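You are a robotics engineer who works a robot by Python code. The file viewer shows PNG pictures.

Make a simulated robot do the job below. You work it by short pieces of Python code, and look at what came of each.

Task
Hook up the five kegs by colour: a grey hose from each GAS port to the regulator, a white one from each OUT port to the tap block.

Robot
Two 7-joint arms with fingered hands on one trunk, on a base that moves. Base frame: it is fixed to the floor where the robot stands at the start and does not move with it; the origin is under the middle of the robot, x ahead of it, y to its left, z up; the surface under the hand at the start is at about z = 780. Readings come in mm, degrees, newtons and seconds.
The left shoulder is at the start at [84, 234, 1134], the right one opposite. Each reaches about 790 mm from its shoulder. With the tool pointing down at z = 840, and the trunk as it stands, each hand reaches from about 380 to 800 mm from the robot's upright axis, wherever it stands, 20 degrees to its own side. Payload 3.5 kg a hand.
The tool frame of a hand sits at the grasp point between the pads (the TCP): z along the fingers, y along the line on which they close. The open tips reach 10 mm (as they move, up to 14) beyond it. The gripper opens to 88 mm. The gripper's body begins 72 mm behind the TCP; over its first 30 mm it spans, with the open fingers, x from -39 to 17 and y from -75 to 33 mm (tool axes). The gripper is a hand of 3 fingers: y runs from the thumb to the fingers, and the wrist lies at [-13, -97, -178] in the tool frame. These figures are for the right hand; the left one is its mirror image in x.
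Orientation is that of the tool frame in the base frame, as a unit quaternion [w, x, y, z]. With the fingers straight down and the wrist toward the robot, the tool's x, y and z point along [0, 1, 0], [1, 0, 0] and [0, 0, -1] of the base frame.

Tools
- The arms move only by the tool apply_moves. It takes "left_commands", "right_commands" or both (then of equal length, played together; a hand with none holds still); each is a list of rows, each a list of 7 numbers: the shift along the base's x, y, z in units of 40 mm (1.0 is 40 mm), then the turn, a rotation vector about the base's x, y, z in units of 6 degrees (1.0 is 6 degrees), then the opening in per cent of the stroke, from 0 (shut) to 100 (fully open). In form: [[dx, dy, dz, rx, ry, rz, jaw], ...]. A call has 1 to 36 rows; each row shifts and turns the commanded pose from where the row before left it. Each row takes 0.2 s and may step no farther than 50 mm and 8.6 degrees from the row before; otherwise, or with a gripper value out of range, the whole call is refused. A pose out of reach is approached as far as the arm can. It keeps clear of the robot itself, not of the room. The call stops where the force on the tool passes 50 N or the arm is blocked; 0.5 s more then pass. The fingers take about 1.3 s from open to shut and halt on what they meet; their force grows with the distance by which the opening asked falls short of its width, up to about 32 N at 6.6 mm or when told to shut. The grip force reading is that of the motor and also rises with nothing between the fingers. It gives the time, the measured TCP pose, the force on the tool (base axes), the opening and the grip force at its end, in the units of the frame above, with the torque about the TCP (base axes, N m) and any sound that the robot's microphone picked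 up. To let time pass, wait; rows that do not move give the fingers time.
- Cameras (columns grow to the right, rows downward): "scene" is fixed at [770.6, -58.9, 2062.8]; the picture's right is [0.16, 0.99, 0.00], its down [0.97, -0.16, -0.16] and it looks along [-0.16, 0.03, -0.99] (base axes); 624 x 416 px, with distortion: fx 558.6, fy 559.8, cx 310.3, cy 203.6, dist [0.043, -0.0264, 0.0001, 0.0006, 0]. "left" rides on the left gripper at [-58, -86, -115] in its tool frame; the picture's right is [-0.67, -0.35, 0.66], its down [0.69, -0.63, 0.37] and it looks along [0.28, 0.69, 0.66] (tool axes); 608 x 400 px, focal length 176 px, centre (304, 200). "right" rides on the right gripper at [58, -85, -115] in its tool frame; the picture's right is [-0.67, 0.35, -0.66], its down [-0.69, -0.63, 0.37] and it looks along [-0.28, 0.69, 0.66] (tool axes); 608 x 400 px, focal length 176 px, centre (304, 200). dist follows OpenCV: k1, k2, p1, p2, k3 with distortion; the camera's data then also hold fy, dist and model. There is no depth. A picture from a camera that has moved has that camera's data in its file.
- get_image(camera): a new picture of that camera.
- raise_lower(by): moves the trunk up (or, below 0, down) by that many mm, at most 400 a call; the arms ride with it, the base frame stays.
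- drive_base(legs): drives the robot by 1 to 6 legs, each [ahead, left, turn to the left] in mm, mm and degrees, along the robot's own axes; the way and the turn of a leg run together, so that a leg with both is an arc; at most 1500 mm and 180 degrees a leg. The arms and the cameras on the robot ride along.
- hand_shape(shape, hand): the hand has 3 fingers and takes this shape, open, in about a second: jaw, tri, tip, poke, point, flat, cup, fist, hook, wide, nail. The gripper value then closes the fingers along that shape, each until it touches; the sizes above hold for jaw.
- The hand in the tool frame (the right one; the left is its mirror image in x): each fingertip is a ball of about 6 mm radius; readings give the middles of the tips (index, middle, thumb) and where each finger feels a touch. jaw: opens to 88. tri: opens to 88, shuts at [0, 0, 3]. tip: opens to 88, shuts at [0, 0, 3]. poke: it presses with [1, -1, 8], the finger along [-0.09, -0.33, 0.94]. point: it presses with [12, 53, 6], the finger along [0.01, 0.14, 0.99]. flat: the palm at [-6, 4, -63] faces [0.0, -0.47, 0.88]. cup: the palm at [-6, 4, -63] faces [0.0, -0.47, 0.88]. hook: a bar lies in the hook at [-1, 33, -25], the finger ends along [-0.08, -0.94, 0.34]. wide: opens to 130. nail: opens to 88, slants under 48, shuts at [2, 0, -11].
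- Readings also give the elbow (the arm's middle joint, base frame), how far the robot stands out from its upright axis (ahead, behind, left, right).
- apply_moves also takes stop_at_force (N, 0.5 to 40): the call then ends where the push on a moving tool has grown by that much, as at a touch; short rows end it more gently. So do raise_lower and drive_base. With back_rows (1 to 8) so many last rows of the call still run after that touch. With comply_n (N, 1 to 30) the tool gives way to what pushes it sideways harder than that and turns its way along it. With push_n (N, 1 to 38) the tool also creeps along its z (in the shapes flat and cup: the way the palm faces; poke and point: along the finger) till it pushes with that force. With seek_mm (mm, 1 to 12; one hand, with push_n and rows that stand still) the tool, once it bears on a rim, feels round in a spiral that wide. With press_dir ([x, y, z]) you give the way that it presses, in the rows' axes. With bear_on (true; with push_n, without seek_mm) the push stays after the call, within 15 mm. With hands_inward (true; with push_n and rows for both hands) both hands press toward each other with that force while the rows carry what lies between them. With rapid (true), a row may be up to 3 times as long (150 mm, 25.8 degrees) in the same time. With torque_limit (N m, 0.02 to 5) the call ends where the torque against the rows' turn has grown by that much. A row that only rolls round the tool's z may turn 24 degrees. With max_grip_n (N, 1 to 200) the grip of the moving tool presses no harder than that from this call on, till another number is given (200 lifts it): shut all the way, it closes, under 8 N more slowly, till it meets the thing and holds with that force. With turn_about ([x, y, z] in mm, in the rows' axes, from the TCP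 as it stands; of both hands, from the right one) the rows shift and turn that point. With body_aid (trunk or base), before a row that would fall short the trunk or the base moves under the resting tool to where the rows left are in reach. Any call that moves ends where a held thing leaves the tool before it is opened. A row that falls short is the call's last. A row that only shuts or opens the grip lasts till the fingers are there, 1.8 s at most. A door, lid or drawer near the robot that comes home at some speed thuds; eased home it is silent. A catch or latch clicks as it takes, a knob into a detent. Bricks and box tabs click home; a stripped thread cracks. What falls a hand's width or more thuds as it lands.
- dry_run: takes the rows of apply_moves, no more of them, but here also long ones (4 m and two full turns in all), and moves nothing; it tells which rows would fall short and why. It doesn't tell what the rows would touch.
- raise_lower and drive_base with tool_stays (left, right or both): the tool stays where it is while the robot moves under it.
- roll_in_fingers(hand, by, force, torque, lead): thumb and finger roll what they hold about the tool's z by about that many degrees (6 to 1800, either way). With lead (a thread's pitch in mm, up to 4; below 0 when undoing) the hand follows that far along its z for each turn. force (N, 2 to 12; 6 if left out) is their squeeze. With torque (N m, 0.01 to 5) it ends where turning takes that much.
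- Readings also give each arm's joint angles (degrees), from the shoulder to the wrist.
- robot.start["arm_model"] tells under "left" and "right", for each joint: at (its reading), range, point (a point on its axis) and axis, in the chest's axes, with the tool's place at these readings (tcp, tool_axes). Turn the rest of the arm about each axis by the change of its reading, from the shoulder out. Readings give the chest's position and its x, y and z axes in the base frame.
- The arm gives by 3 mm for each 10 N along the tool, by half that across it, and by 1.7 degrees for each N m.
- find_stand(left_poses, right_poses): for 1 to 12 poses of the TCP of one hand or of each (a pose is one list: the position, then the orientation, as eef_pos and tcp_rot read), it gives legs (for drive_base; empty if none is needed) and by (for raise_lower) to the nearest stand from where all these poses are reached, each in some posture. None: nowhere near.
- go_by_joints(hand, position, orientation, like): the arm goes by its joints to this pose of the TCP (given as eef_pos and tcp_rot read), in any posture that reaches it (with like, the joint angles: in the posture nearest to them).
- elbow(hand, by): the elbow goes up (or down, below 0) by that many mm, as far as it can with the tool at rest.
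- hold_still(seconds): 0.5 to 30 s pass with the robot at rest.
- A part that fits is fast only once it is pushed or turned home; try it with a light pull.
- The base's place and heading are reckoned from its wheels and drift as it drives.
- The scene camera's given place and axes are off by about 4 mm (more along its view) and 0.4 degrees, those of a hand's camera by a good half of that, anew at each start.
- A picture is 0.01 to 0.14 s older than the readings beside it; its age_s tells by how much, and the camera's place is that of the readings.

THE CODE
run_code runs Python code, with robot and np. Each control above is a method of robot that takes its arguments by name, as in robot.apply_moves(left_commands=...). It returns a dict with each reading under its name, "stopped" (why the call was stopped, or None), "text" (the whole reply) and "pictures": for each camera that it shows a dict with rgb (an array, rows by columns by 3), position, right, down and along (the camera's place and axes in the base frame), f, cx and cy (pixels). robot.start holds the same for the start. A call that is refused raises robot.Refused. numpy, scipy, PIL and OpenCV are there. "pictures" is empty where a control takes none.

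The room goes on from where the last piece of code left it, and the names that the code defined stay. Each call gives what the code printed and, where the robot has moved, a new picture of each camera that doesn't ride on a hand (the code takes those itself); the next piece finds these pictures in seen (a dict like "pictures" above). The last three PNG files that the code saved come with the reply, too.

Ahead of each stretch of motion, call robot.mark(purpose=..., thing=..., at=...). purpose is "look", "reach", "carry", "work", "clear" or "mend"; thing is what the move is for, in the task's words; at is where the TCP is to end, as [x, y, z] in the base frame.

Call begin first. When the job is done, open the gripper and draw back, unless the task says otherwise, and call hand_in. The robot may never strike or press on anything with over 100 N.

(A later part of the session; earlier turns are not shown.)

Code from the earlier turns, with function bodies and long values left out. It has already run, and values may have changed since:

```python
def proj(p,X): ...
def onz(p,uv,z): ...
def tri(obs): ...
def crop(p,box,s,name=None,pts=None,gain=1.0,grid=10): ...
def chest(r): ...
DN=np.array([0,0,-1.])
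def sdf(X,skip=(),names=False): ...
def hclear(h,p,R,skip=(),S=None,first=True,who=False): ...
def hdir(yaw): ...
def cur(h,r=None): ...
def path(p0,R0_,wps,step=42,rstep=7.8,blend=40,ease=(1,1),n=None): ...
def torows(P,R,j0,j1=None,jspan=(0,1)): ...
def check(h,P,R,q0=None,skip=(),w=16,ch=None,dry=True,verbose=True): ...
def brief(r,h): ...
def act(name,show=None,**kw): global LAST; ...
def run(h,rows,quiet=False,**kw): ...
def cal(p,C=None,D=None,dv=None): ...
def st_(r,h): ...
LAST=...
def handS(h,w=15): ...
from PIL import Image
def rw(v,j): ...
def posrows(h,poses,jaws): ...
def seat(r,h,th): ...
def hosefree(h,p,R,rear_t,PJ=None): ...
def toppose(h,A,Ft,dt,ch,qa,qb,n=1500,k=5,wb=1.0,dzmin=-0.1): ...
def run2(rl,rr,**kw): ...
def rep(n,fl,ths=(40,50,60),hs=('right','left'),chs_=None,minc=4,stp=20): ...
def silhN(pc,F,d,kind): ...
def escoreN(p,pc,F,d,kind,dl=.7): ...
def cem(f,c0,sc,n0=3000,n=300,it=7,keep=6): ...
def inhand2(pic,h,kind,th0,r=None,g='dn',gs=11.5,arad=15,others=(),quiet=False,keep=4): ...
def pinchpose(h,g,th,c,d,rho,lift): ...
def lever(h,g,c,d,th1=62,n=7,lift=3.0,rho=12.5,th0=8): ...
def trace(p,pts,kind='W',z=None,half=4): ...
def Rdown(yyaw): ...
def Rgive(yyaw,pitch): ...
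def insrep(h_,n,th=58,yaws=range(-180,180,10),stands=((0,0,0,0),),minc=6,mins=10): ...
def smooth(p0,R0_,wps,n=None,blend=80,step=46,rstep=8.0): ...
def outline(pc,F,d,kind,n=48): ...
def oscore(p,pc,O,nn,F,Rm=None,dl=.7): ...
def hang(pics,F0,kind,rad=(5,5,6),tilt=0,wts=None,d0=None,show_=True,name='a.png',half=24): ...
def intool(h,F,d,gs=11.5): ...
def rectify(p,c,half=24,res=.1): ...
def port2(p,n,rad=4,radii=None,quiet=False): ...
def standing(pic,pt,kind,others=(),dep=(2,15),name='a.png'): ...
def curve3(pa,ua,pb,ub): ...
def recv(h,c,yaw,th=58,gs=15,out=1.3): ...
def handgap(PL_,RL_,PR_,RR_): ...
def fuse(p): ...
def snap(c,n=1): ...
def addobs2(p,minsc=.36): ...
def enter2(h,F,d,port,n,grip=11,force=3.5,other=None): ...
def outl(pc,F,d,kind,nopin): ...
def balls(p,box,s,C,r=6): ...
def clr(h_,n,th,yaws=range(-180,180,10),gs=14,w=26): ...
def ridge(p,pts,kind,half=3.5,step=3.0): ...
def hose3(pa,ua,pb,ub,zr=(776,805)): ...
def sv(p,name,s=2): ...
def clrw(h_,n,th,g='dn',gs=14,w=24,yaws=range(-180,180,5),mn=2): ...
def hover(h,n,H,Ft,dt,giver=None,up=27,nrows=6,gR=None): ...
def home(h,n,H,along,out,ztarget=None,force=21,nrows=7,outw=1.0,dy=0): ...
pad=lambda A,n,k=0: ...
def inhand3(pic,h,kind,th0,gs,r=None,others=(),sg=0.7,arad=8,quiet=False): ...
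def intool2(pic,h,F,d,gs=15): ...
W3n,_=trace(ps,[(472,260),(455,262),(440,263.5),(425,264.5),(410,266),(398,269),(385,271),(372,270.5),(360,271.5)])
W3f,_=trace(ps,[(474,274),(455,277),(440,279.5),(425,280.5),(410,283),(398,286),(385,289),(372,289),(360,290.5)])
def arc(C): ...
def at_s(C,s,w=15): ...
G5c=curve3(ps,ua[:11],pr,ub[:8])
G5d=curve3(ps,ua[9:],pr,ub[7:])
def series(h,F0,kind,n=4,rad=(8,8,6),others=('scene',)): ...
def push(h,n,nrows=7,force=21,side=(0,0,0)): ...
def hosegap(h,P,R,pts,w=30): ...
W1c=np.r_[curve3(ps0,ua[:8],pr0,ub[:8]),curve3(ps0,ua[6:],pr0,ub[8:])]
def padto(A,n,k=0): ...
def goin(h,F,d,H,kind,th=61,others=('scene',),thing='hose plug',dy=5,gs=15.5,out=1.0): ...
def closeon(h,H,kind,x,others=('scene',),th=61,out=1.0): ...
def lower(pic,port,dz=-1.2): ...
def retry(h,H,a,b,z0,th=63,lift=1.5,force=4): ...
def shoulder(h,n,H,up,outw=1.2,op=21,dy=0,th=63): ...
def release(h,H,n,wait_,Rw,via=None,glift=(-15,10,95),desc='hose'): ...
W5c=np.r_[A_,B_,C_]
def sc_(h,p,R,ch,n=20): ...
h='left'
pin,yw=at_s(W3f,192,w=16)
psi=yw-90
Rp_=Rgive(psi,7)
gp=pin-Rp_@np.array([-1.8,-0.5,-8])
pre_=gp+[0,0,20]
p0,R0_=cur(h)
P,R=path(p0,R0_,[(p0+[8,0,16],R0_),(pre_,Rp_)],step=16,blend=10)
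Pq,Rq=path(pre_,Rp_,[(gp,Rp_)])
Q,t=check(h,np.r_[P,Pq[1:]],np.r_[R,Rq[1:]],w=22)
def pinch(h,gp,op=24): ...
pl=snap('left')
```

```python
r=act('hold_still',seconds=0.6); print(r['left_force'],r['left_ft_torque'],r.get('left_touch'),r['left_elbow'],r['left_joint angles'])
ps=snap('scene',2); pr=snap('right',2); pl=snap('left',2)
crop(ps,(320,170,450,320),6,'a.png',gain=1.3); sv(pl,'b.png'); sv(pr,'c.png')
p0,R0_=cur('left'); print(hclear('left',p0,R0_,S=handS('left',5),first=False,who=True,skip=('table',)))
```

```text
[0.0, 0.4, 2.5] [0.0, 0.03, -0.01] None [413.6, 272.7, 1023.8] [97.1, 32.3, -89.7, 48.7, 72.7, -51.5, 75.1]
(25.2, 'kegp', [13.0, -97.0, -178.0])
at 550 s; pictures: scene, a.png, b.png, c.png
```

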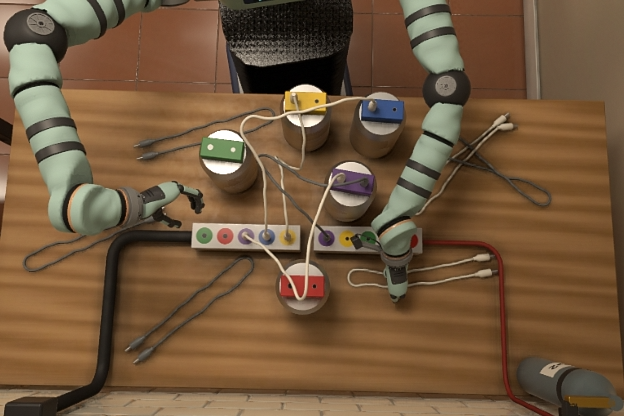

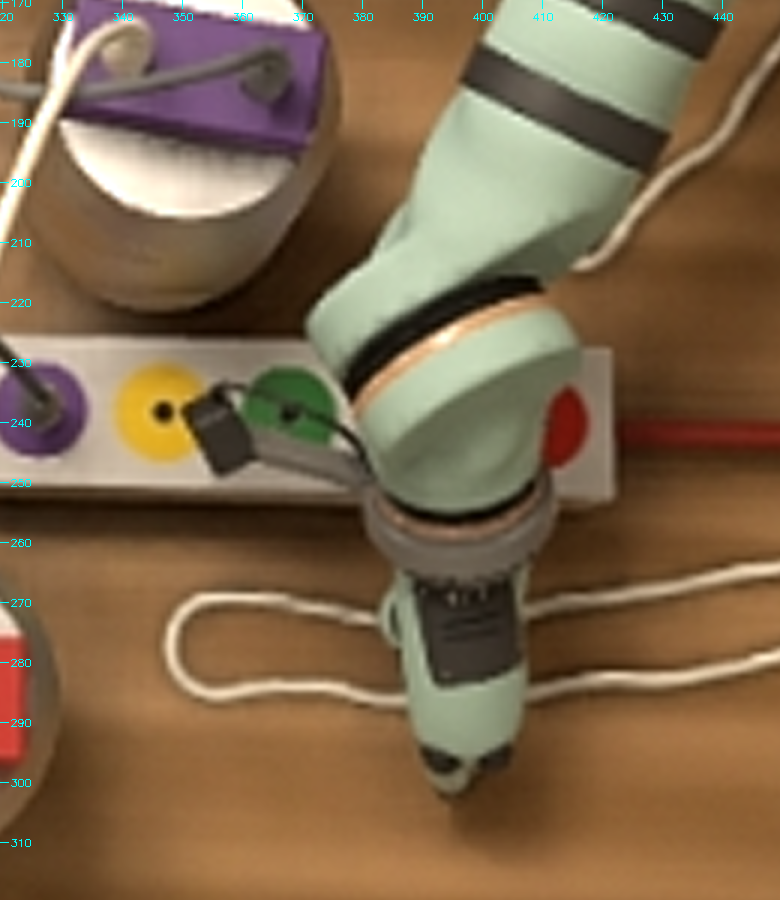

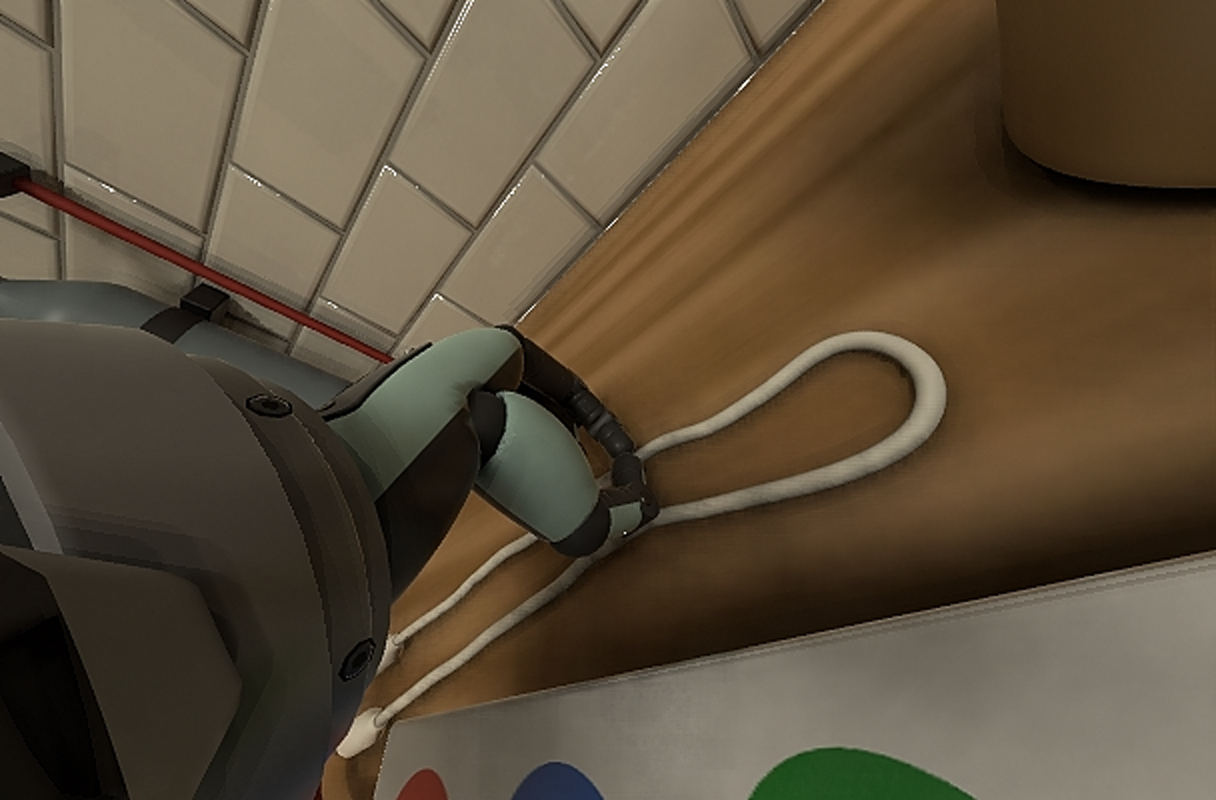

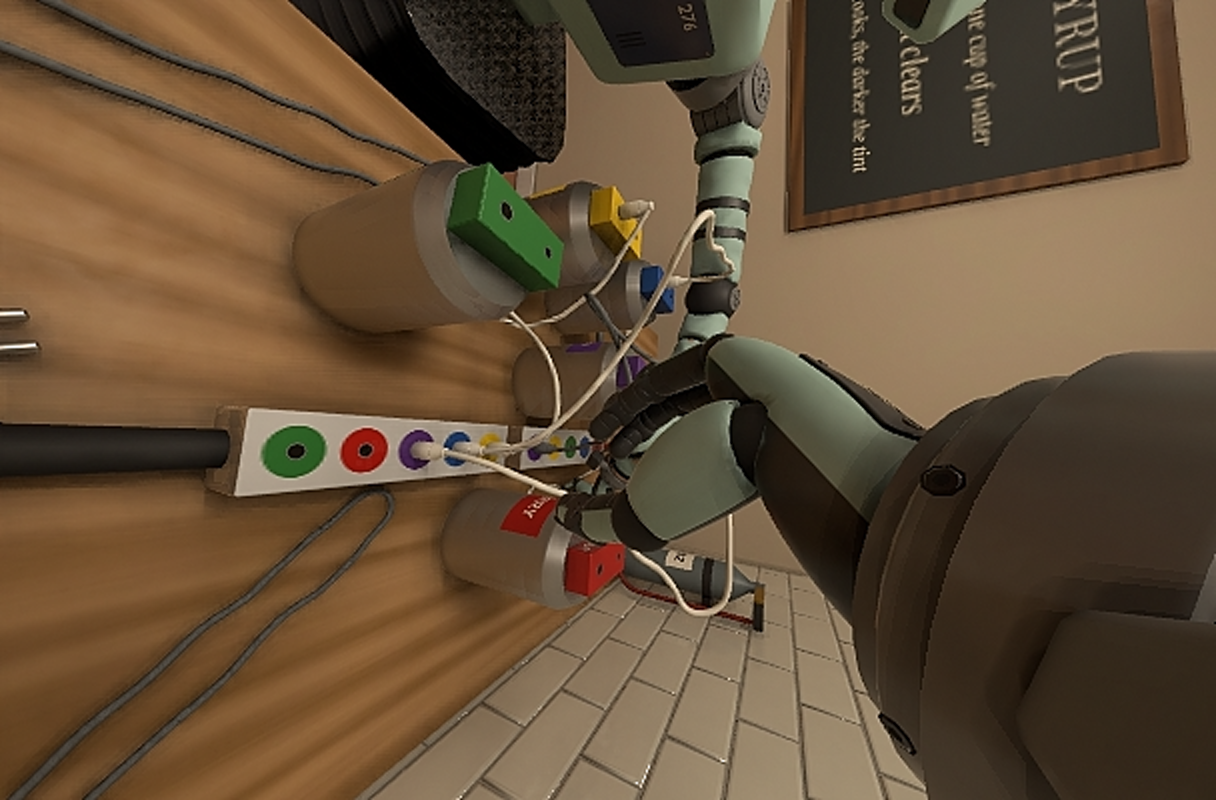

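```python
robot.mark(purpose='carry',thing='white hose to the red keg OUT port',at=[715,-135,1371])
r=run(h,[rw([0,0,8],0),rw([0,0,14],0),rw([0,2,20],0),rw([0,3,18],0)],quiet=True); st_(r,h); print(r['left_fingertips'])
pl=snap('left'); crop(pl,(250,170,380,300),6,'a.png',gain=1.5)
```

```text
t 551.6 None pos [777.9, 134.0, 838.3] F [0.4, -0.4, -0.1] w 0.0 gf 11.9 touch None 
[[-4.2, 1.7, -11.3], [7.2, -1.9, -48.0], [-1.8, -5.1, -12.5]]
at 552 s; pictures: scene, a.png
```

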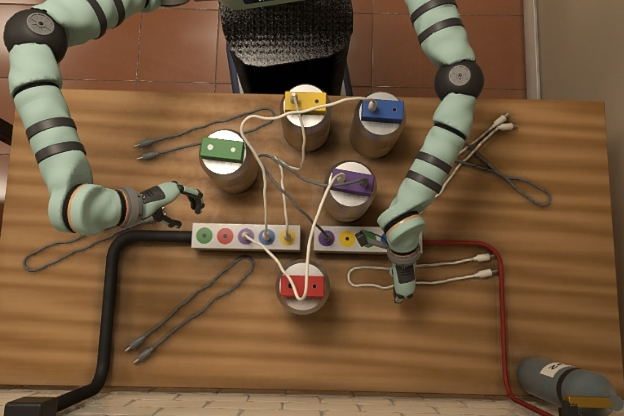

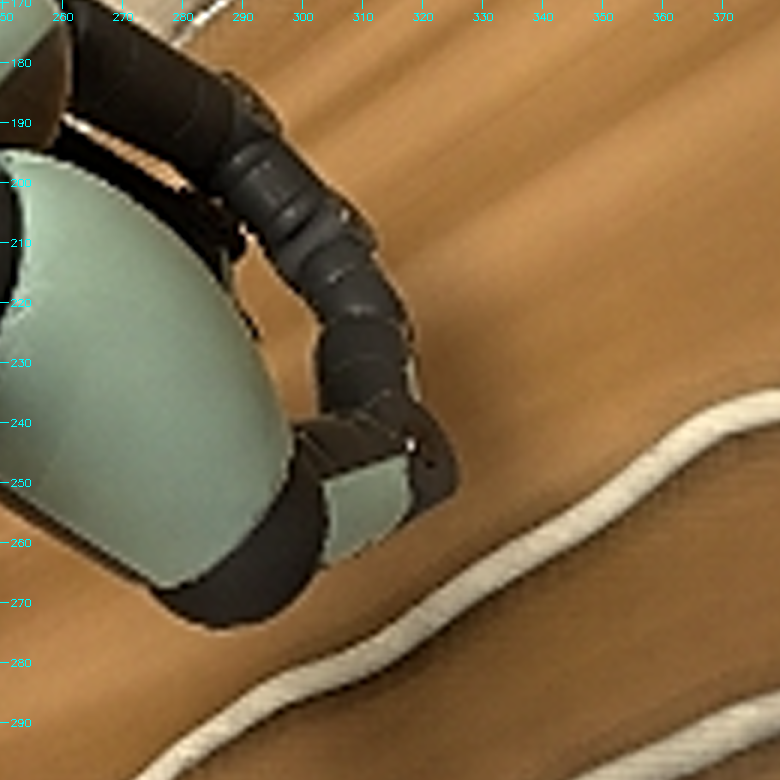

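```python
pl=snap('left',3); ps=snap('scene',3); sv(pl,'a.png'); crop(ps,(335,240,510,305),7,'b.png',gain=1.2)
for x,y in ((770,128),(768,150),(766,175)):
    print(x,y,[(p,sc_(h,[x,y,776],Rgive(0,p),chest(LAST))) for p in (2,0,-3,-6)])
```

```text
770 128 [(2, '10/j4=42'), (0, '7/j4=38'), (-3, '4/j4=29'), (-6, None)]
768 150 [(2, '16/j4=45'), (0, '15/j4=41'), (-3, '10/j4=34'), (-6, '2/j4=24')]
766 175 [(2, '24/j4=48'), (0, '22/j4=45'), (-3, '17/j4=39'), (-6, '9/j4=30')]
at 555 s; pictures: a.png, b.png
```

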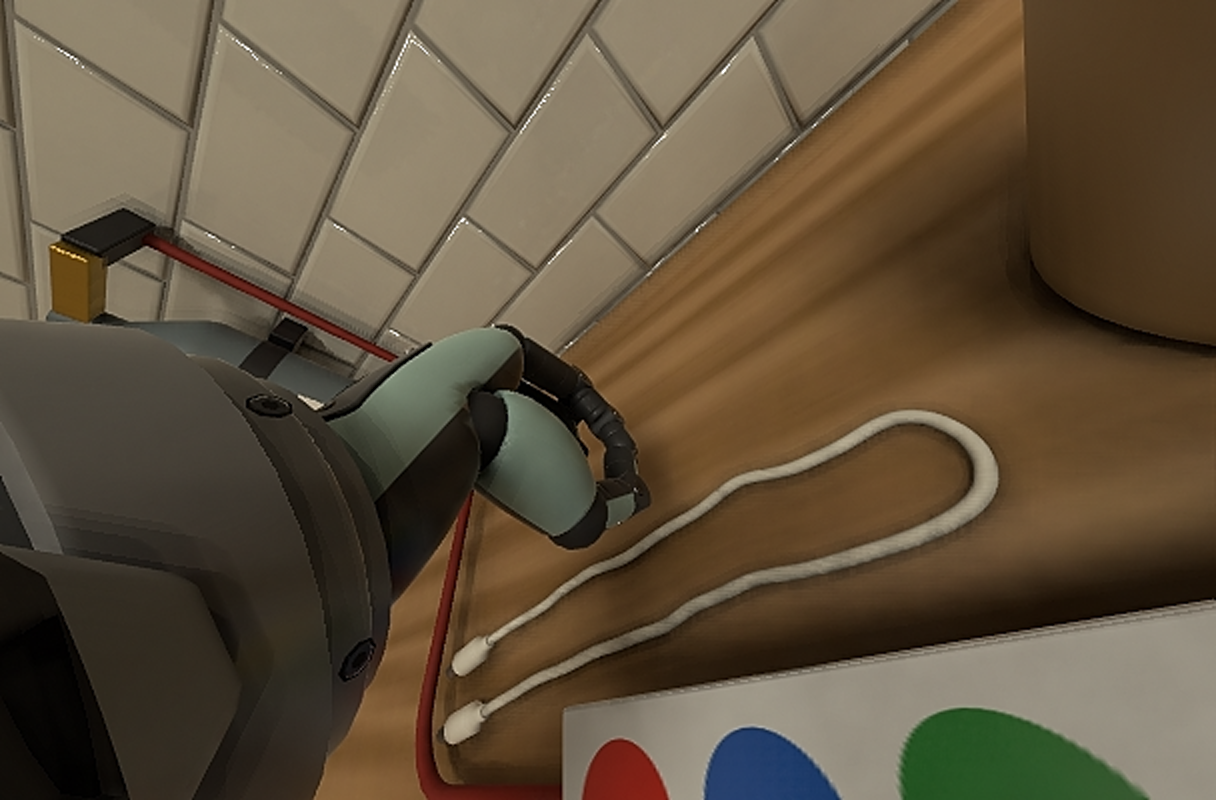

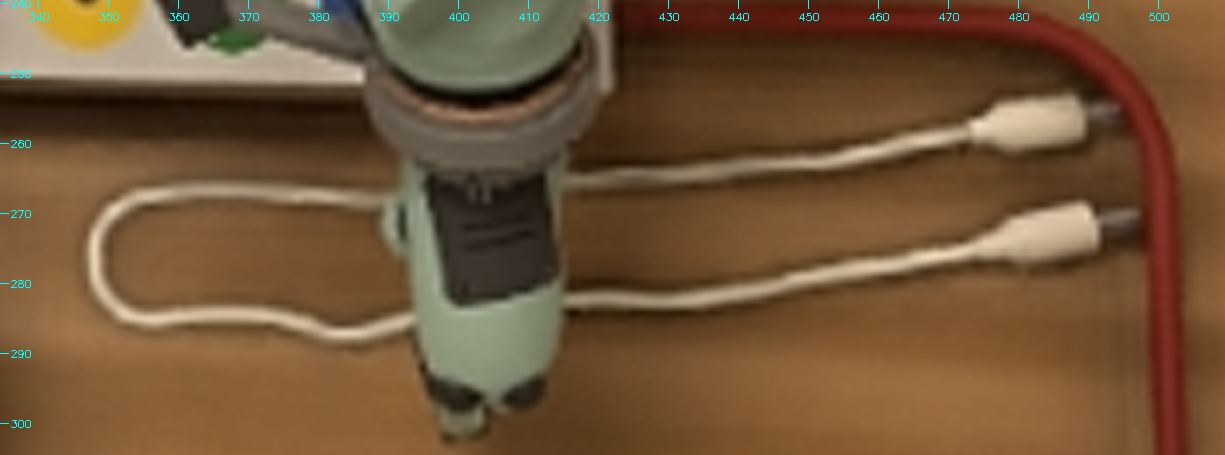

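```python
Cf,uf=trace(pl,[(300,287),(320,274),(335,263),(350,252),(365,242),(380,237.5),(395,234),(410,227),(425,219)],z=782.4,half=5); Cn,un=trace(pl,[(320,318),(340,308),(360,297),(380,289),(410,284),(440,275)],z=782.4,half=6); print(Cf.round(1).tolist(),Cn.round(1).tolist())
pin=np.array([np.interp(130,Cf[::-1,1],Cf[::-1,0]),130,783.6]); t_=np.interp(142,Cf[::-1,1],Cf[::-1,0])-np.interp(118,Cf[::-1,1],Cf[::-1,0]); psi=-np.degrees(np.arctan2(t_,24)); print(pin,psi)
psi=np.clip(psi,-8,12); Rp_=Rgive(psi,1); gp=pin-Rp_@np.array([-1.8,-0.5,-8]); pre_=gp+[0,0,14]
p0,R0_=cur(h); P,R=path(p0,R0_,[(pre_,Rp_)],step=15); Pq,Rq=path(pre_,Rp_,[(gp,Rp_)]); Q,t=check(h,np.r_[P,Pq[1:]],np.r_[R,Rq[1:]],w=22)
if 'every row' in t:
    robot.mark(purpose='mend',thing='white hose for the red keg, far leg',at=[float(v) for v in gp])
    r=run(h,[x[:6]+[22] for x in torows(P,R,22)],quiet=True); st_(r,h)
    r=pinch('left',gp,op=22)
    pl=snap('left'); crop(pl,(250,170,380,300),6,'a.png',gain=1.5)
```

```text
[[778.9, 213.1, 782.4], [774.7, 179.1, 782.4], [774.2, 156.2, 782.4], [772.8, 134.9, 782.4], [773.7, 116.2, 782.4], [769.4, 101.3, 782.4], [763.9, 88.7, 782.4], [761.0, 75.5, 782.4], [759.6, 62.5, 782.4]] [[737.0, 194.2, 782.4], [735.5, 168.6, 782.4], [734.7, 145.3, 782.4], [732.8, 125.4, 782.4], [726.1, 102.3, 782.4], [722.1, 81.6, 782.4]]
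[773.1 130.  783.6] 0.8714287926481117
rows 6 hand clear (0.6, 'table', [-2.0, -23.0, -16.0]) at 6 | sim err 0 margin 35 arm clear 2@5 minJ6 53 end [ 96.  28. -84.  37.  85. -53.  56.] elbow [ 414.  251. 1013.]
  dry: every row is in reach
t 558.9 None pos [773.4, 132.1, 789.1] F [-0.5, 0.5, -0.4] w 18.8 gf 0.1 touch None 
t 561.0 stopped in row 5 (left hand): the force on the tool changed by as much as was asked; the commanded pose now lies on the row's line, as far along as the tool got pos [773.6, 130.9, 774.8] F [-0.3, -0.9, 0.1] w 19.0 gf 0.0 touch None 
t 562.1 None pos [773.3, 131.5, 776.4] F [0.9, 0.0, 3.4] w 1.6 gf 0.0 touch [[-5.4, 0.7, -4.5], None, [0.3, -7.9, -4.7]] 
[[-2.9, 4.5, -9.6], [7.0, -2.8, -40.4], [-1.4, -9.6, -11.0]]
at 562 s; pictures: scene, a.png
```

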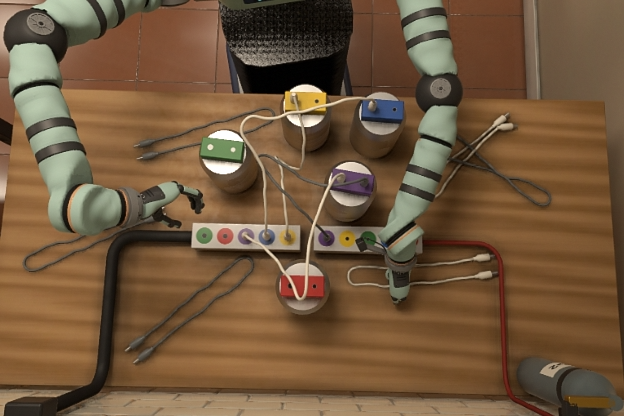

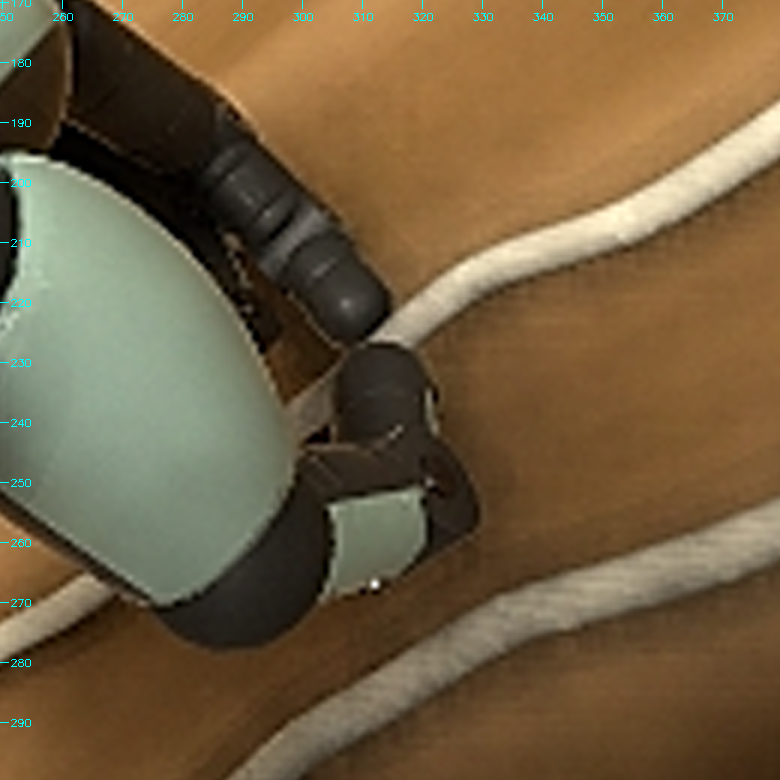

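```python
r=run(h,[rw([0,0,0],0)]*2+[rw([0,0,8],0),rw([0,0,14],0),rw([0,2,20],0),rw([0,3,18],0)],quiet=True); st_(r,h); print(r['left_fingertips'])
pl=snap('left'); crop(pl,(250,170,380,300),6,'a.png',gain=1.5)
def dens(pts,k=6):
    pts=np.array(pts,float); t=np.linspace(0,len(pts)-1,len(pts)*k); return np.stack([np.interp(t,np.arange(len(pts)),pts[:,j]) for j in range(3)],1)
ARCH={'W1':dens(W1c[:,:3]),'W5':dens(np.r_[W5c[:,:3],[[565,22,1068],[551,38,1030]]]),'G5':dens(np.r_[[[565,84,1000],[566,76,1050],[563,45,1068]],G5c[:,:3]+[15,0,0],G5d[:,:3]])}
def hanggap(P,R,off=(-30,0),drop=362):
    o=[]
    for p,R_ in zip(P,R):
        x=R_[:,0]; c=p+off[0]*x; X=np.array([c-[0,0,z] for z in range(100,drop+1,10)]+[c-[0,0,drop]])
        o.append(min([np.linalg.norm(X[:,None]-A[None],axis=2).min() for A in ARCH.values()]+[sdf(X[-1:],('table',)).min()]))
    return np.round(o).astype(int)
p0,R0_=cur(h); gl=np.array([718,-128,1371.]); psi=-28
wps=[(np.array([765,140,1000.]),Rgive(-3,12)),(np.array([735,160,1180.]),Rgive(-6,35)),(np.array([660,185,1390.]),Rgive(-10,60)),(np.array([545,90,1480.]),Rgive(-22,68)),(np.array([540,-100,1460.]),Rgive(-36,74)),(np.array([630,-170,1405.]),Rgive(-36,76)),(gl,Rgive(psi,73))]
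P,R=smooth(p0,R0_,wps,blend=70); Q,t=check(h,P,R); print(Q[::3].round().astype(int).tolist()); print(hanggap(P,R))
```

```text
t 563.9 None pos [773.2, 134.8, 835.0] F [-0.3, 0.5, -0.5] w 0.1 gf 11.9 touch None 
[[-2.7, 4.4, -9.4], [6.5, -2.2, -49.0], [-1.4, -9.6, -11.0]]
rows 33 hand clear (46.2, 'reg', [-2.0, -21.0, -16.0]) at 0 | sim err 0 margin 29 arm clear 37@0 minJ6 29 end [132.  22. -65.  42.  26. -29.  81.] elbow [ 376.  168. 1204.]
  dry: every row is in reach
[[100, 33, -80, 44, 86, -61, 59], [102, 37, -80, 51, 86, -63, 62], [108, 46, -78, 62, 85, -66, 65], [116, 57, -75, 75, 79, -66, 69], [122, 65, -70, 83, 72, -63, 70], [129, 69, -64, 84, 69, -59, 66], [137, 68, -60, 87, 71, -61, 68], [140, 57, -58, 87, 63, -59, 76], [137, 38, -59, 75, 43, -49, 84], [133, 26, -62, 54, 27, -35, 84], [132, 23, -64, 44, 26, -29, 81]]
[79 79 79 78 77 75 73 69 64 57 48 39 27 43 83 98 94 86 63 42 43 54 67 86 66 73 91 95 74 58 50 47 46 45]
at 564 s; pictures: scene, a.png
```

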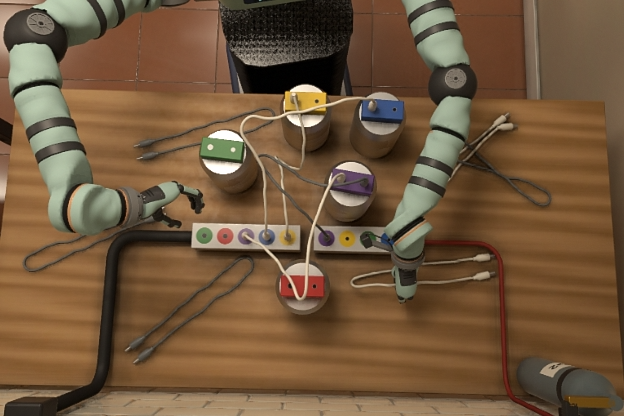

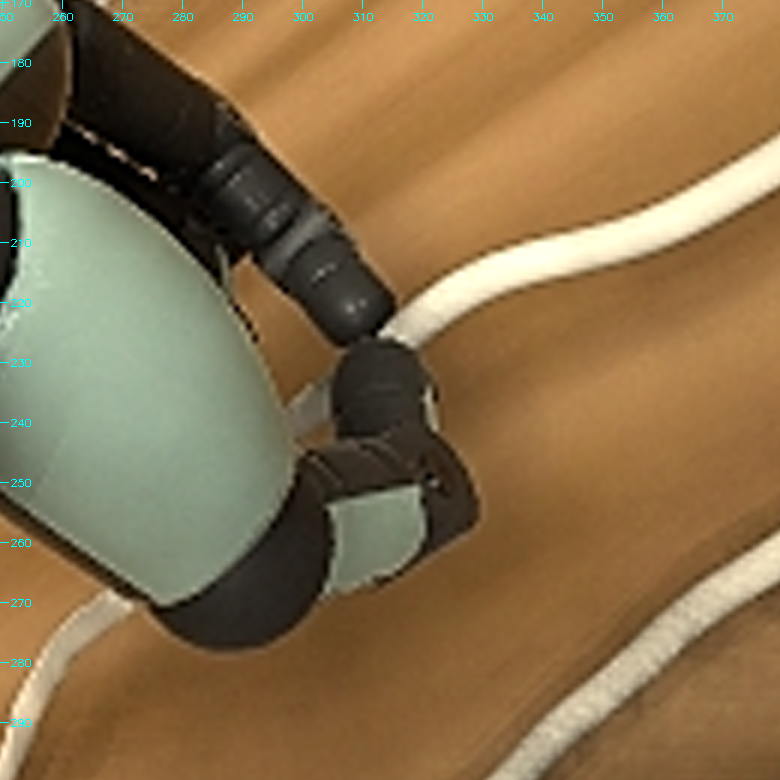

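```python
p0,R0_=cur(h); wps=[(np.array([768,140,1000.]),Rgive(-3,15)),(np.array([752,150,1200.]),Rgive(-6,48)),(np.array([715,165,1310.]),Rgive(-9,60)),(np.array([640,185,1420.]),Rgive(-12,66))]
P,R=smooth(p0,R0_,wps,blend=70,n=27); Q,t=check(h,P,R)
r=run(h,torows(P,R,0),quiet=True); brief(r,h); print(r['left_fingertips'])
act('hold_still',seconds=3)
ps=snap('scene'); pr=snap('right'); pl=snap('left'); ps2=snap('scene'); sv(pr,'a.png'); sv(pl,'b.png'); Image.fromarray(np.hstack([crop(p,(380,100,560,260),3) for p in (ps,ps2)])).save('c.png')
```

```text
rows 27 hand clear (46.2, 'reg', [-2.0, -21.0, -16.0]) at 0 | sim err 0 margin 38 arm clear 37@0 minJ6 52 end [132.  72. -64.  85.  64. -52.  66.] elbow [ 297.  409. 1225.]
  dry: every row is in reach
left t 570.1 stopped None pos [640.1, 187.3, 1419.2] F [-0.6, -0.1, -0.7] T [-0.01, -0.04, -0.02] w 0.1 gf 11.4 
   q [133.3, 72.5, -64.7, 84.8, 65.2, -53.0, 65.9] elbow [296.2, 410.8, 1226.8]
   left joints allow a turn about the tool's z of : [20.0, -100.0]
[[-2.7, 4.4, -9.4], [6.5, -2.2, -49.0], [-1.5, -9.3, -10.6]]
at 574 s; pictures: scene, a.png, b.png, c.png
```

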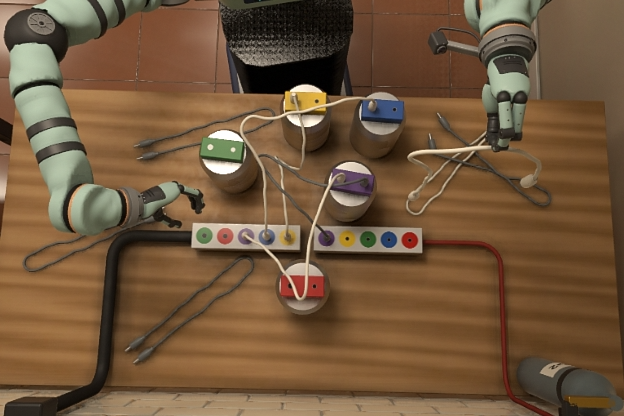

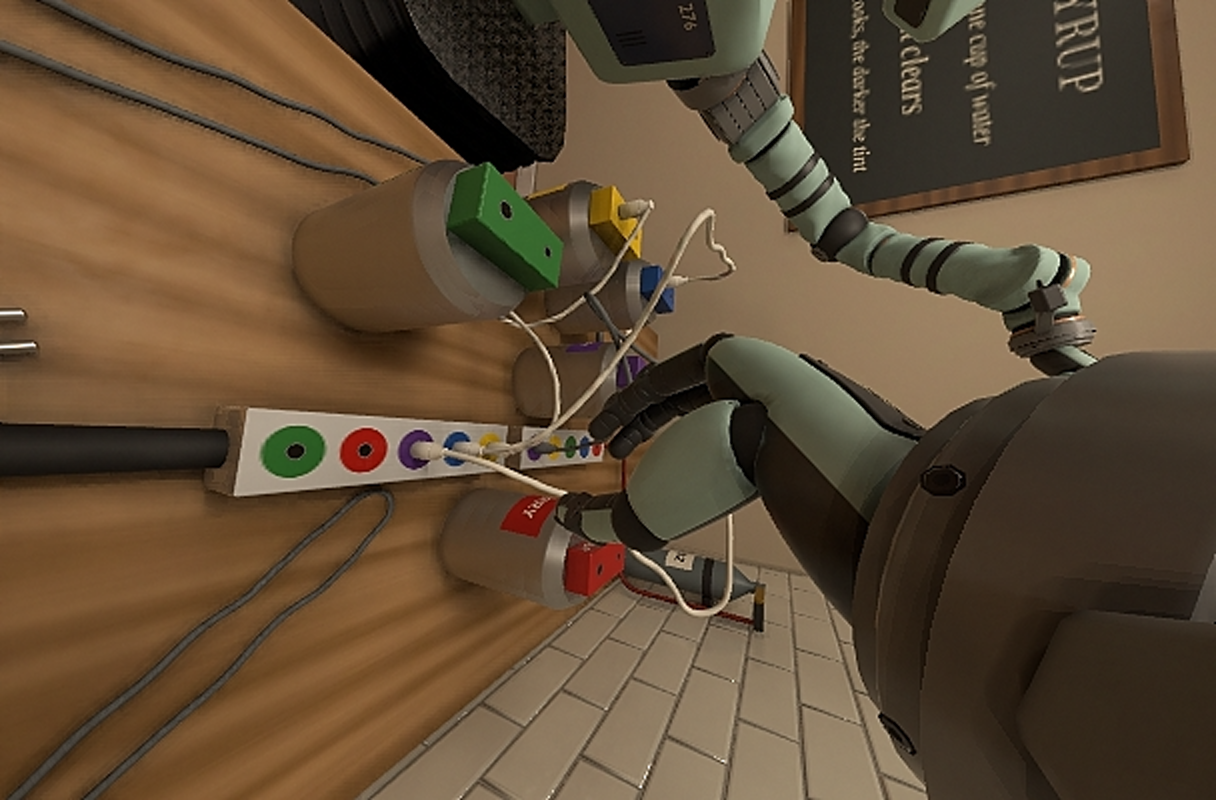

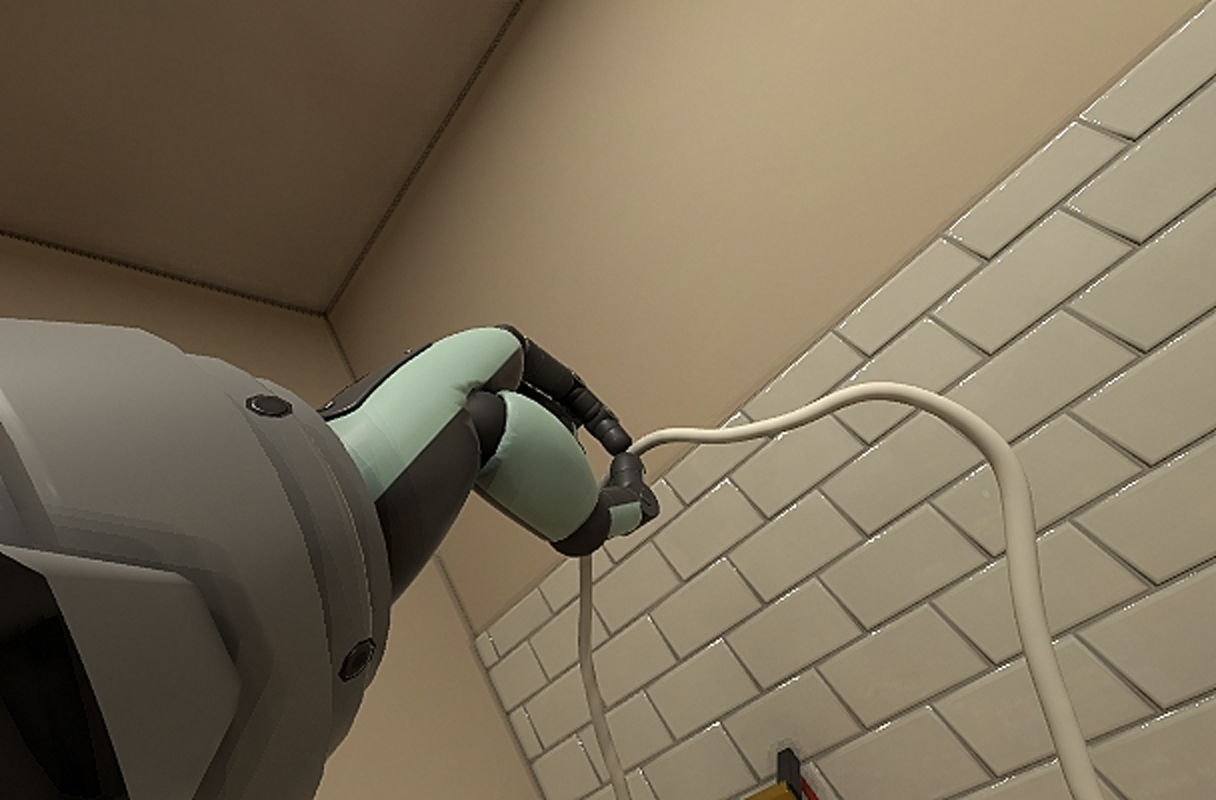

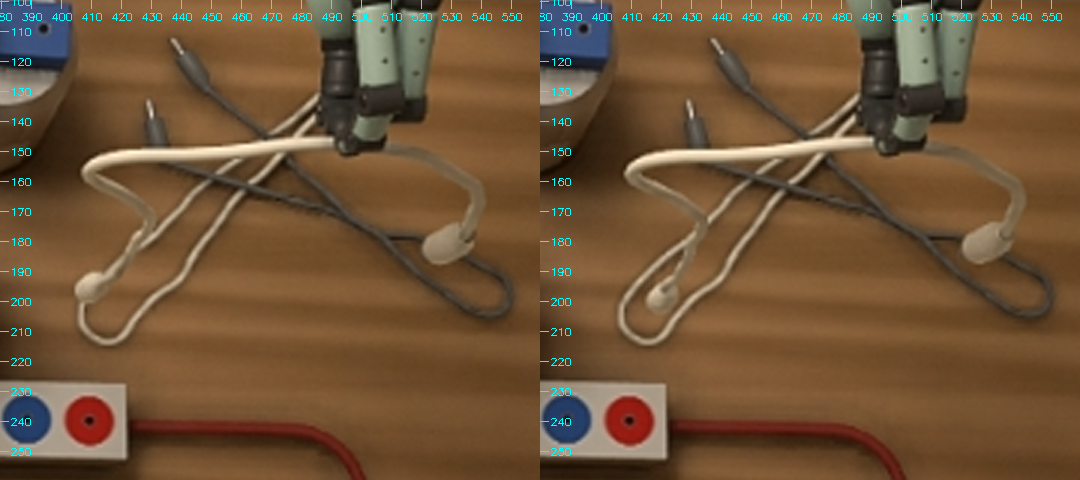

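```python
pt,Rt=cur(h); 
for z in (1070,1085,1100): 
    X=onz(cal(ps),(415,197),z); print(z,X.round(),((X-pt)@np.c_[hdir(-12+90),hdir(-12)]).round())
X=onz(cal(ps),(528,181),1245); print(X.round(),((X-pt)@np.c_[hdir(-12+90),hdir(-12)]).round())
psi=-28; Ft_=np.array([706,-150,1026.]); gl=Ft_+30*hdir(psi+90)+[0,0,346]; print(gl)
wps=[(np.array([550,95,1482.]),Rgive(-22,68)),(np.array([545,-90,1465.]),Rgive(-36,73)),(np.array([635,-165,1410.]),Rgive(-36,76)),(gl,Rgive(psi,73))]
P,R=smooth(pt,Rt,wps,blend=80,n=28); Q,t=check(h,P,R); print(hanggap(P,R))
X=[np.array([p-30*R_[:,0]-[0,0,z] for z in range(0,365,10)]) for p,R_ in zip(P,R)]; pr0,Rr0=cur('right'); S=handS('right',30); W=S[:,:3]@Rr0.T+pr0
print([int(np.min(np.linalg.norm(W[:,None]-x[None],axis=2)-S[:,3:4])) for x in X])
```

```text
1070 [ 623.  158. 1070.] [-32. -10.]
1085 [ 626.  155. 1085.] [-34.  -8.]
1100 [ 628.  152. 1100.] [-37.  -5.]
[ 653.  289. 1245.] [102.  -9.]
[ 720.1 -123.5 1372. ]
rows 28 hand clear (225.9, 'wall', [10.0, 32.0, -17.0]) at 28 | sim err 0 margin 28 arm clear 60@27 minJ6 27 end [133.  22. -66.  41.  27. -27.  81.] elbow [ 373.  169. 1206.]
  dry: every row is in reach
[100 100  97  93  87  77  65  55  50  46  49  54  61  72  84  80  73  75  84  93  99  82  69  57  49  45  43  43  43]
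[381, 380, 378, 373, 365, 354, 340, 324, 306, 285, 262, 239, 214, 189, 163, 138, 112, 89, 69, 60, 64, 75, 89, 107, 122, 132, 138, 141, 142]
at 579 s; pictures: scene
```

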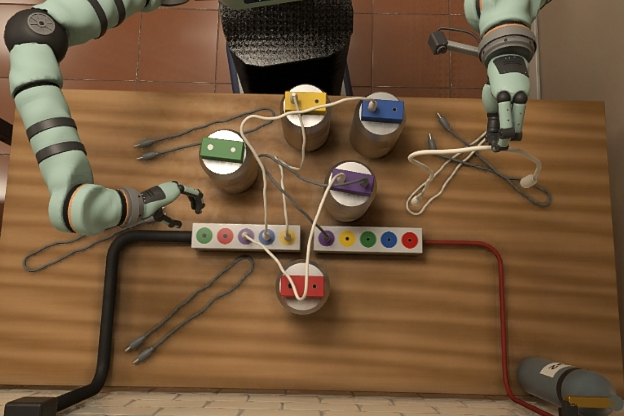

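```python
H=10; F1=np.array([697,-150,1027.]); pg,Rg=recv('right',F1,H,th=61); pre_=pg-5*Rg[:,1]-48*hdir(H)+[0,0,36]
PRr,RRr=path(pr0,Rr0,[(pre_,Rg)],step=24); check('right',PRr,RRr,w=30); print(hosegap('right',PRr,RRr,ARCH['W5'][::5]))
rl=torows(P,R,0); rr=[rw([0,0,0],34)]*24+torows(PRr,RRr,34)
robot.mark(purpose='carry',thing='white hose to the red keg OUT port',at=[float(v) for v in gl])
r=run2(rl,rr); st_(r,'left'); st_(r,'right')
r=act('hold_still',seconds=7)
ps=snap('scene'); pr=snap('right'); sv(pr,'a.png'); crop(ps,(200,200,360,330),6,'b.png')
```

```text
rows 7 hand clear (131.0, 'kegg', [5.0, 36.0, -17.0]) at 0 | sim err 0 margin 21 arm clear 128@6 minJ6 66 end [ 143.   61. -126.   71.  -29.   66.   62.] elbow [ 318. -363. 1244.]
  dry: every row is in reach
[141 135 125 115 106  97  90  82]
t 590.5 None pos [720.6, -123.9, 1372.7] F [-0.6, -0.9, -0.8] w 0.1 gf 11.7 touch None 
t 590.5 None pos [648.5, -163.0, 1080.5] F [0.2, 0.1, -1.1] w 30.7 gf 0.0 touch None
at 598 s; pictures: scene, a.png, b.png
```

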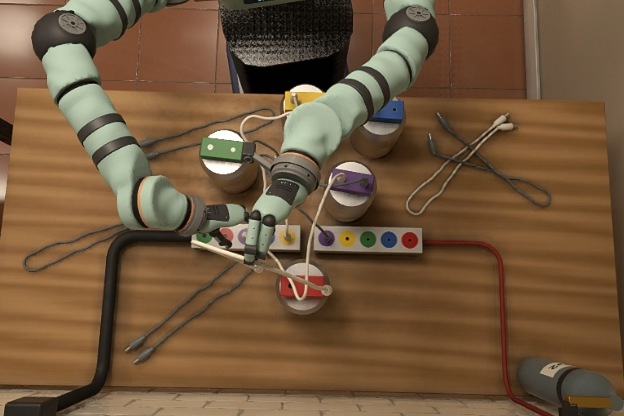

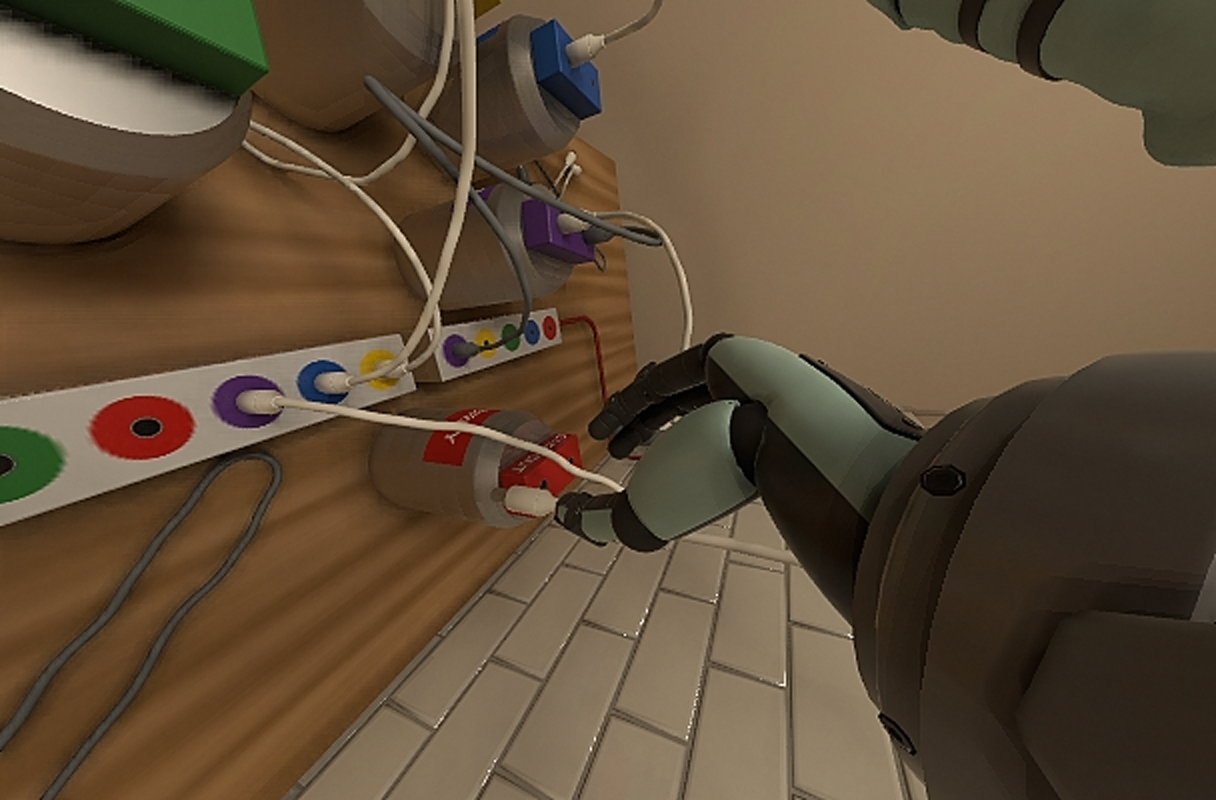

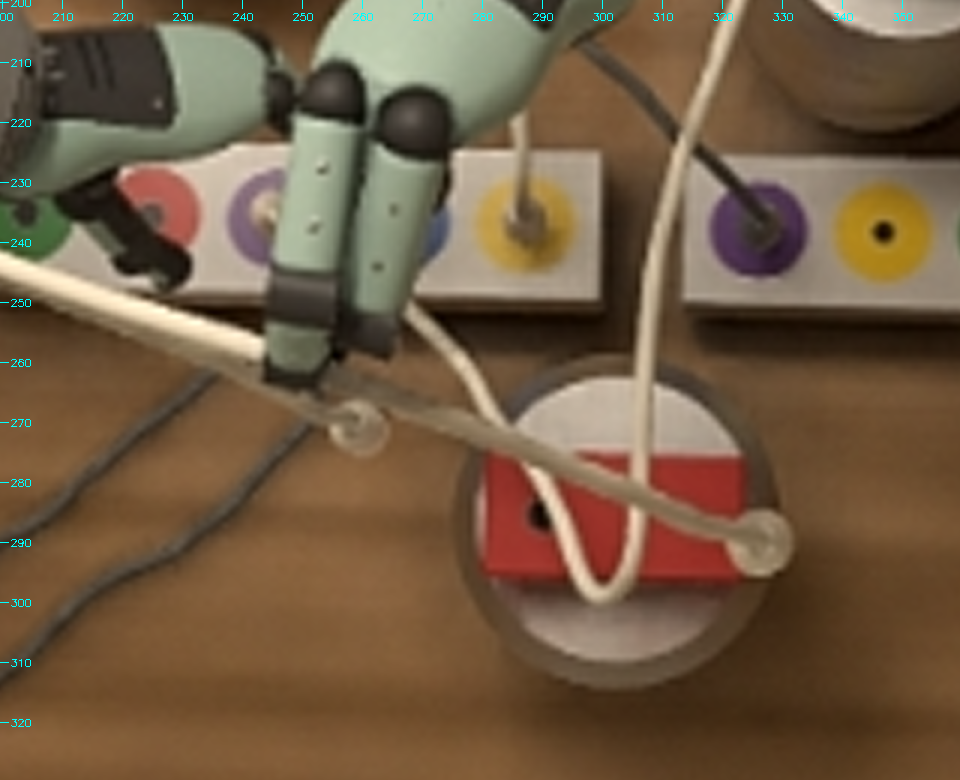

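```python
h='right'; X,res=tri([(cal(pr),(265,250.5)),(cal(ps),(259.5,270.5))]); print(X.round(1),res)
F,pics=series(h,X-[0,0,11],'W',n=3)
```

```text
[ 703.1 -141.1 1008.4] [array([-0.1,  0.4]), array([ 0.2, -0.2])]
front [ 698.2 -143.4  998. ] d [0.0, 0.0, -1.0] scores [0.47, 0.23]
front [ 698.2 -143.4  998. ] d [0.0, 0.0, -1.0] scores [0.46, 0.24]
front [ 698.3 -143.4  998.5] d [0.0, 0.0, -1.0] scores [0.45, 0.23]
mean [ 698.2 -143.4  998.2] spread [0.1 0.  0.5]
at 598 s; pictures: a.png
```

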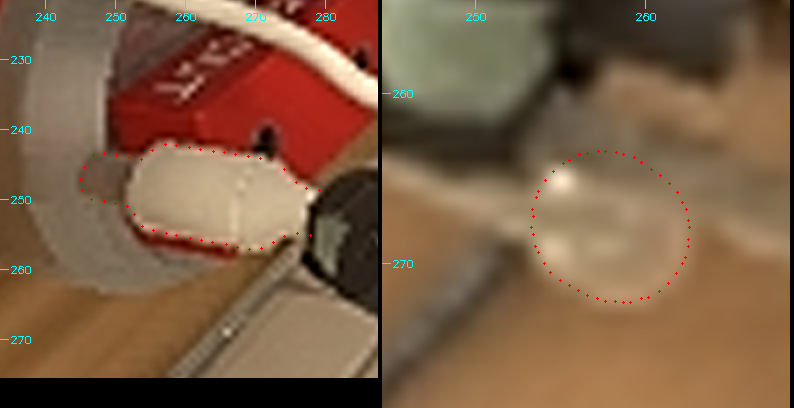

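```python
out=[]
for i in range(3):
    act('hold_still',seconds=2.3); pics=[snap(h),snap('scene')]; F,d=hang(pics,np.array([700,-142,998.]),'W',rad=(6,6,4),wts=[1,.6]); out.append(F)
print(np.round(out,1))
```

```text
front [ 700.3 -143.3  998.1] d [0.0, 0.0, -1.0] scores [0.44, 0.27]
front [ 702.1 -142.3  998.3] d [0.0, 0.0, -1.0] scores [0.4, 0.3]
front [ 701.8 -142.4  998.5] d [0.0, 0.0, -1.0] scores [0.42, 0.29]
[[ 700.3 -143.3  998.1]
 [ 702.1 -142.3  998.3]
 [ 701.8 -142.4  998.5]]
at 605 s; pictures: scene, a.png
```

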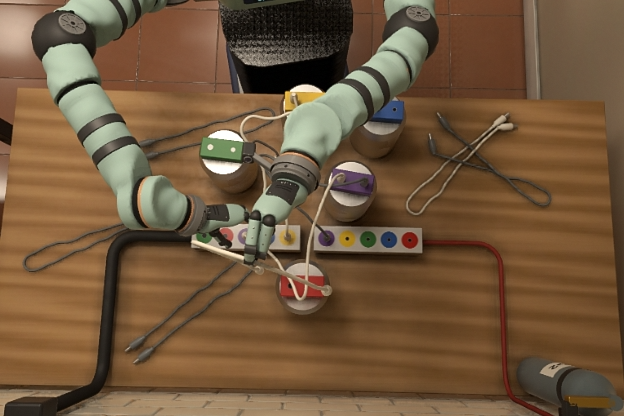

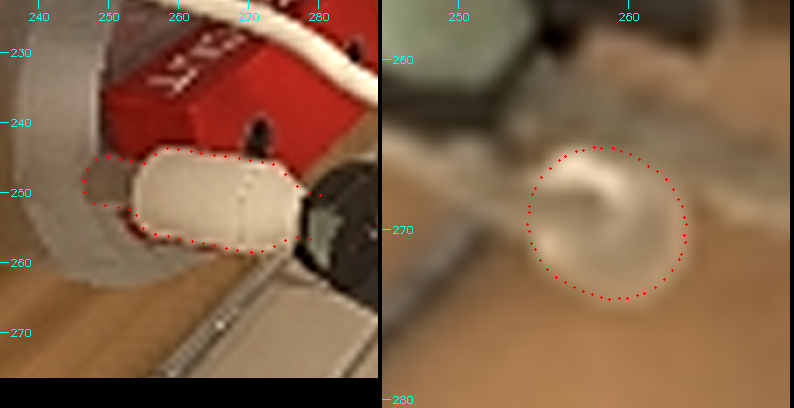

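```python
F=np.array([701.1,-142.7,998.3]); F,d=goin(h,F,DN,H,'W',thing='white hose plug for the red keg')
```

```text
rows 8 hand clear (58.7, 'kegr', [5.0, 36.0, -17.0]) at 8 | sim err 0 margin 23 arm clear 119@7 minJ6 62 end [ 130.   53. -121.   58.  -27.   64.   57.] elbow [ 366. -334. 1197.]
  dry: every row is in reach
t 607.1 None pos [698.1, -147.9, 1017.6] F [-0.1, -0.3, 0.6] w 30.7 gf 0.1 touch None 
[-1.5  0.2  1.2]
front [ 701.3 -141.   997.6] d [0.01, -0.0, -1.0] scores [0.44, 0.19]
plug in tool: along 16.3 out 1.9 y 4.9 theta 61.1
plug in tool: along 17.0 out 2.3 y 6.5 theta 61.6
use [16.8  2.2  6. ]
at 607 s; pictures: scene, a.png
```

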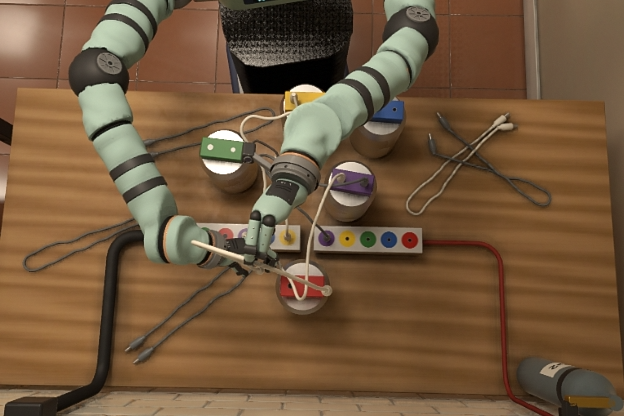

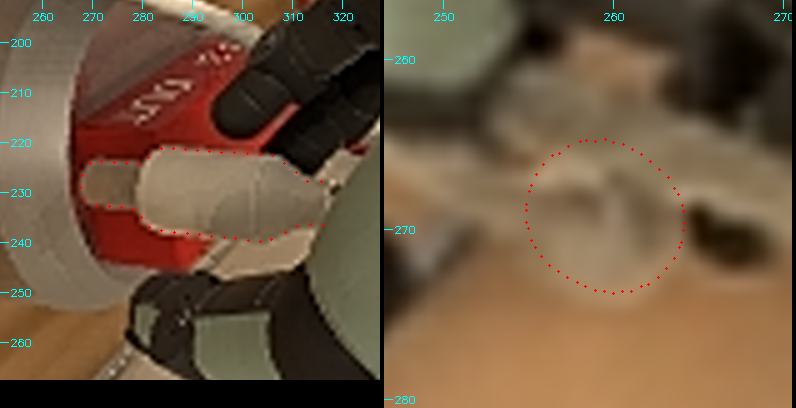

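```python
F,d,Ft,dt=closeon(h,H,'W',(16.8,2.0,6.0),out=1.5)
```

```text
t 608.6 None pos [697.9, -148.1, 1017.7] F [0.3, 0.7, -0.2] w 10.0 gf 5.1 touch [[3.5, 5.9, 4.6], [-6.6, 6.3, 2.1], [-1.1, -8.1, 3.5]] 
t 608.6 gf 5.1 w 10.0 centre [-3.5 -0.3] ridges -6.1 1.0 tips y [  9.9  10.1 -12.1]
in hand: along 15.7 out -0.0 y -0.2 theta 61.4 side -4.3 score 0.474 | tip [ 700.6 -150.5  983.7] tilt 4.1
at 609 s; pictures: scene, a.png
```

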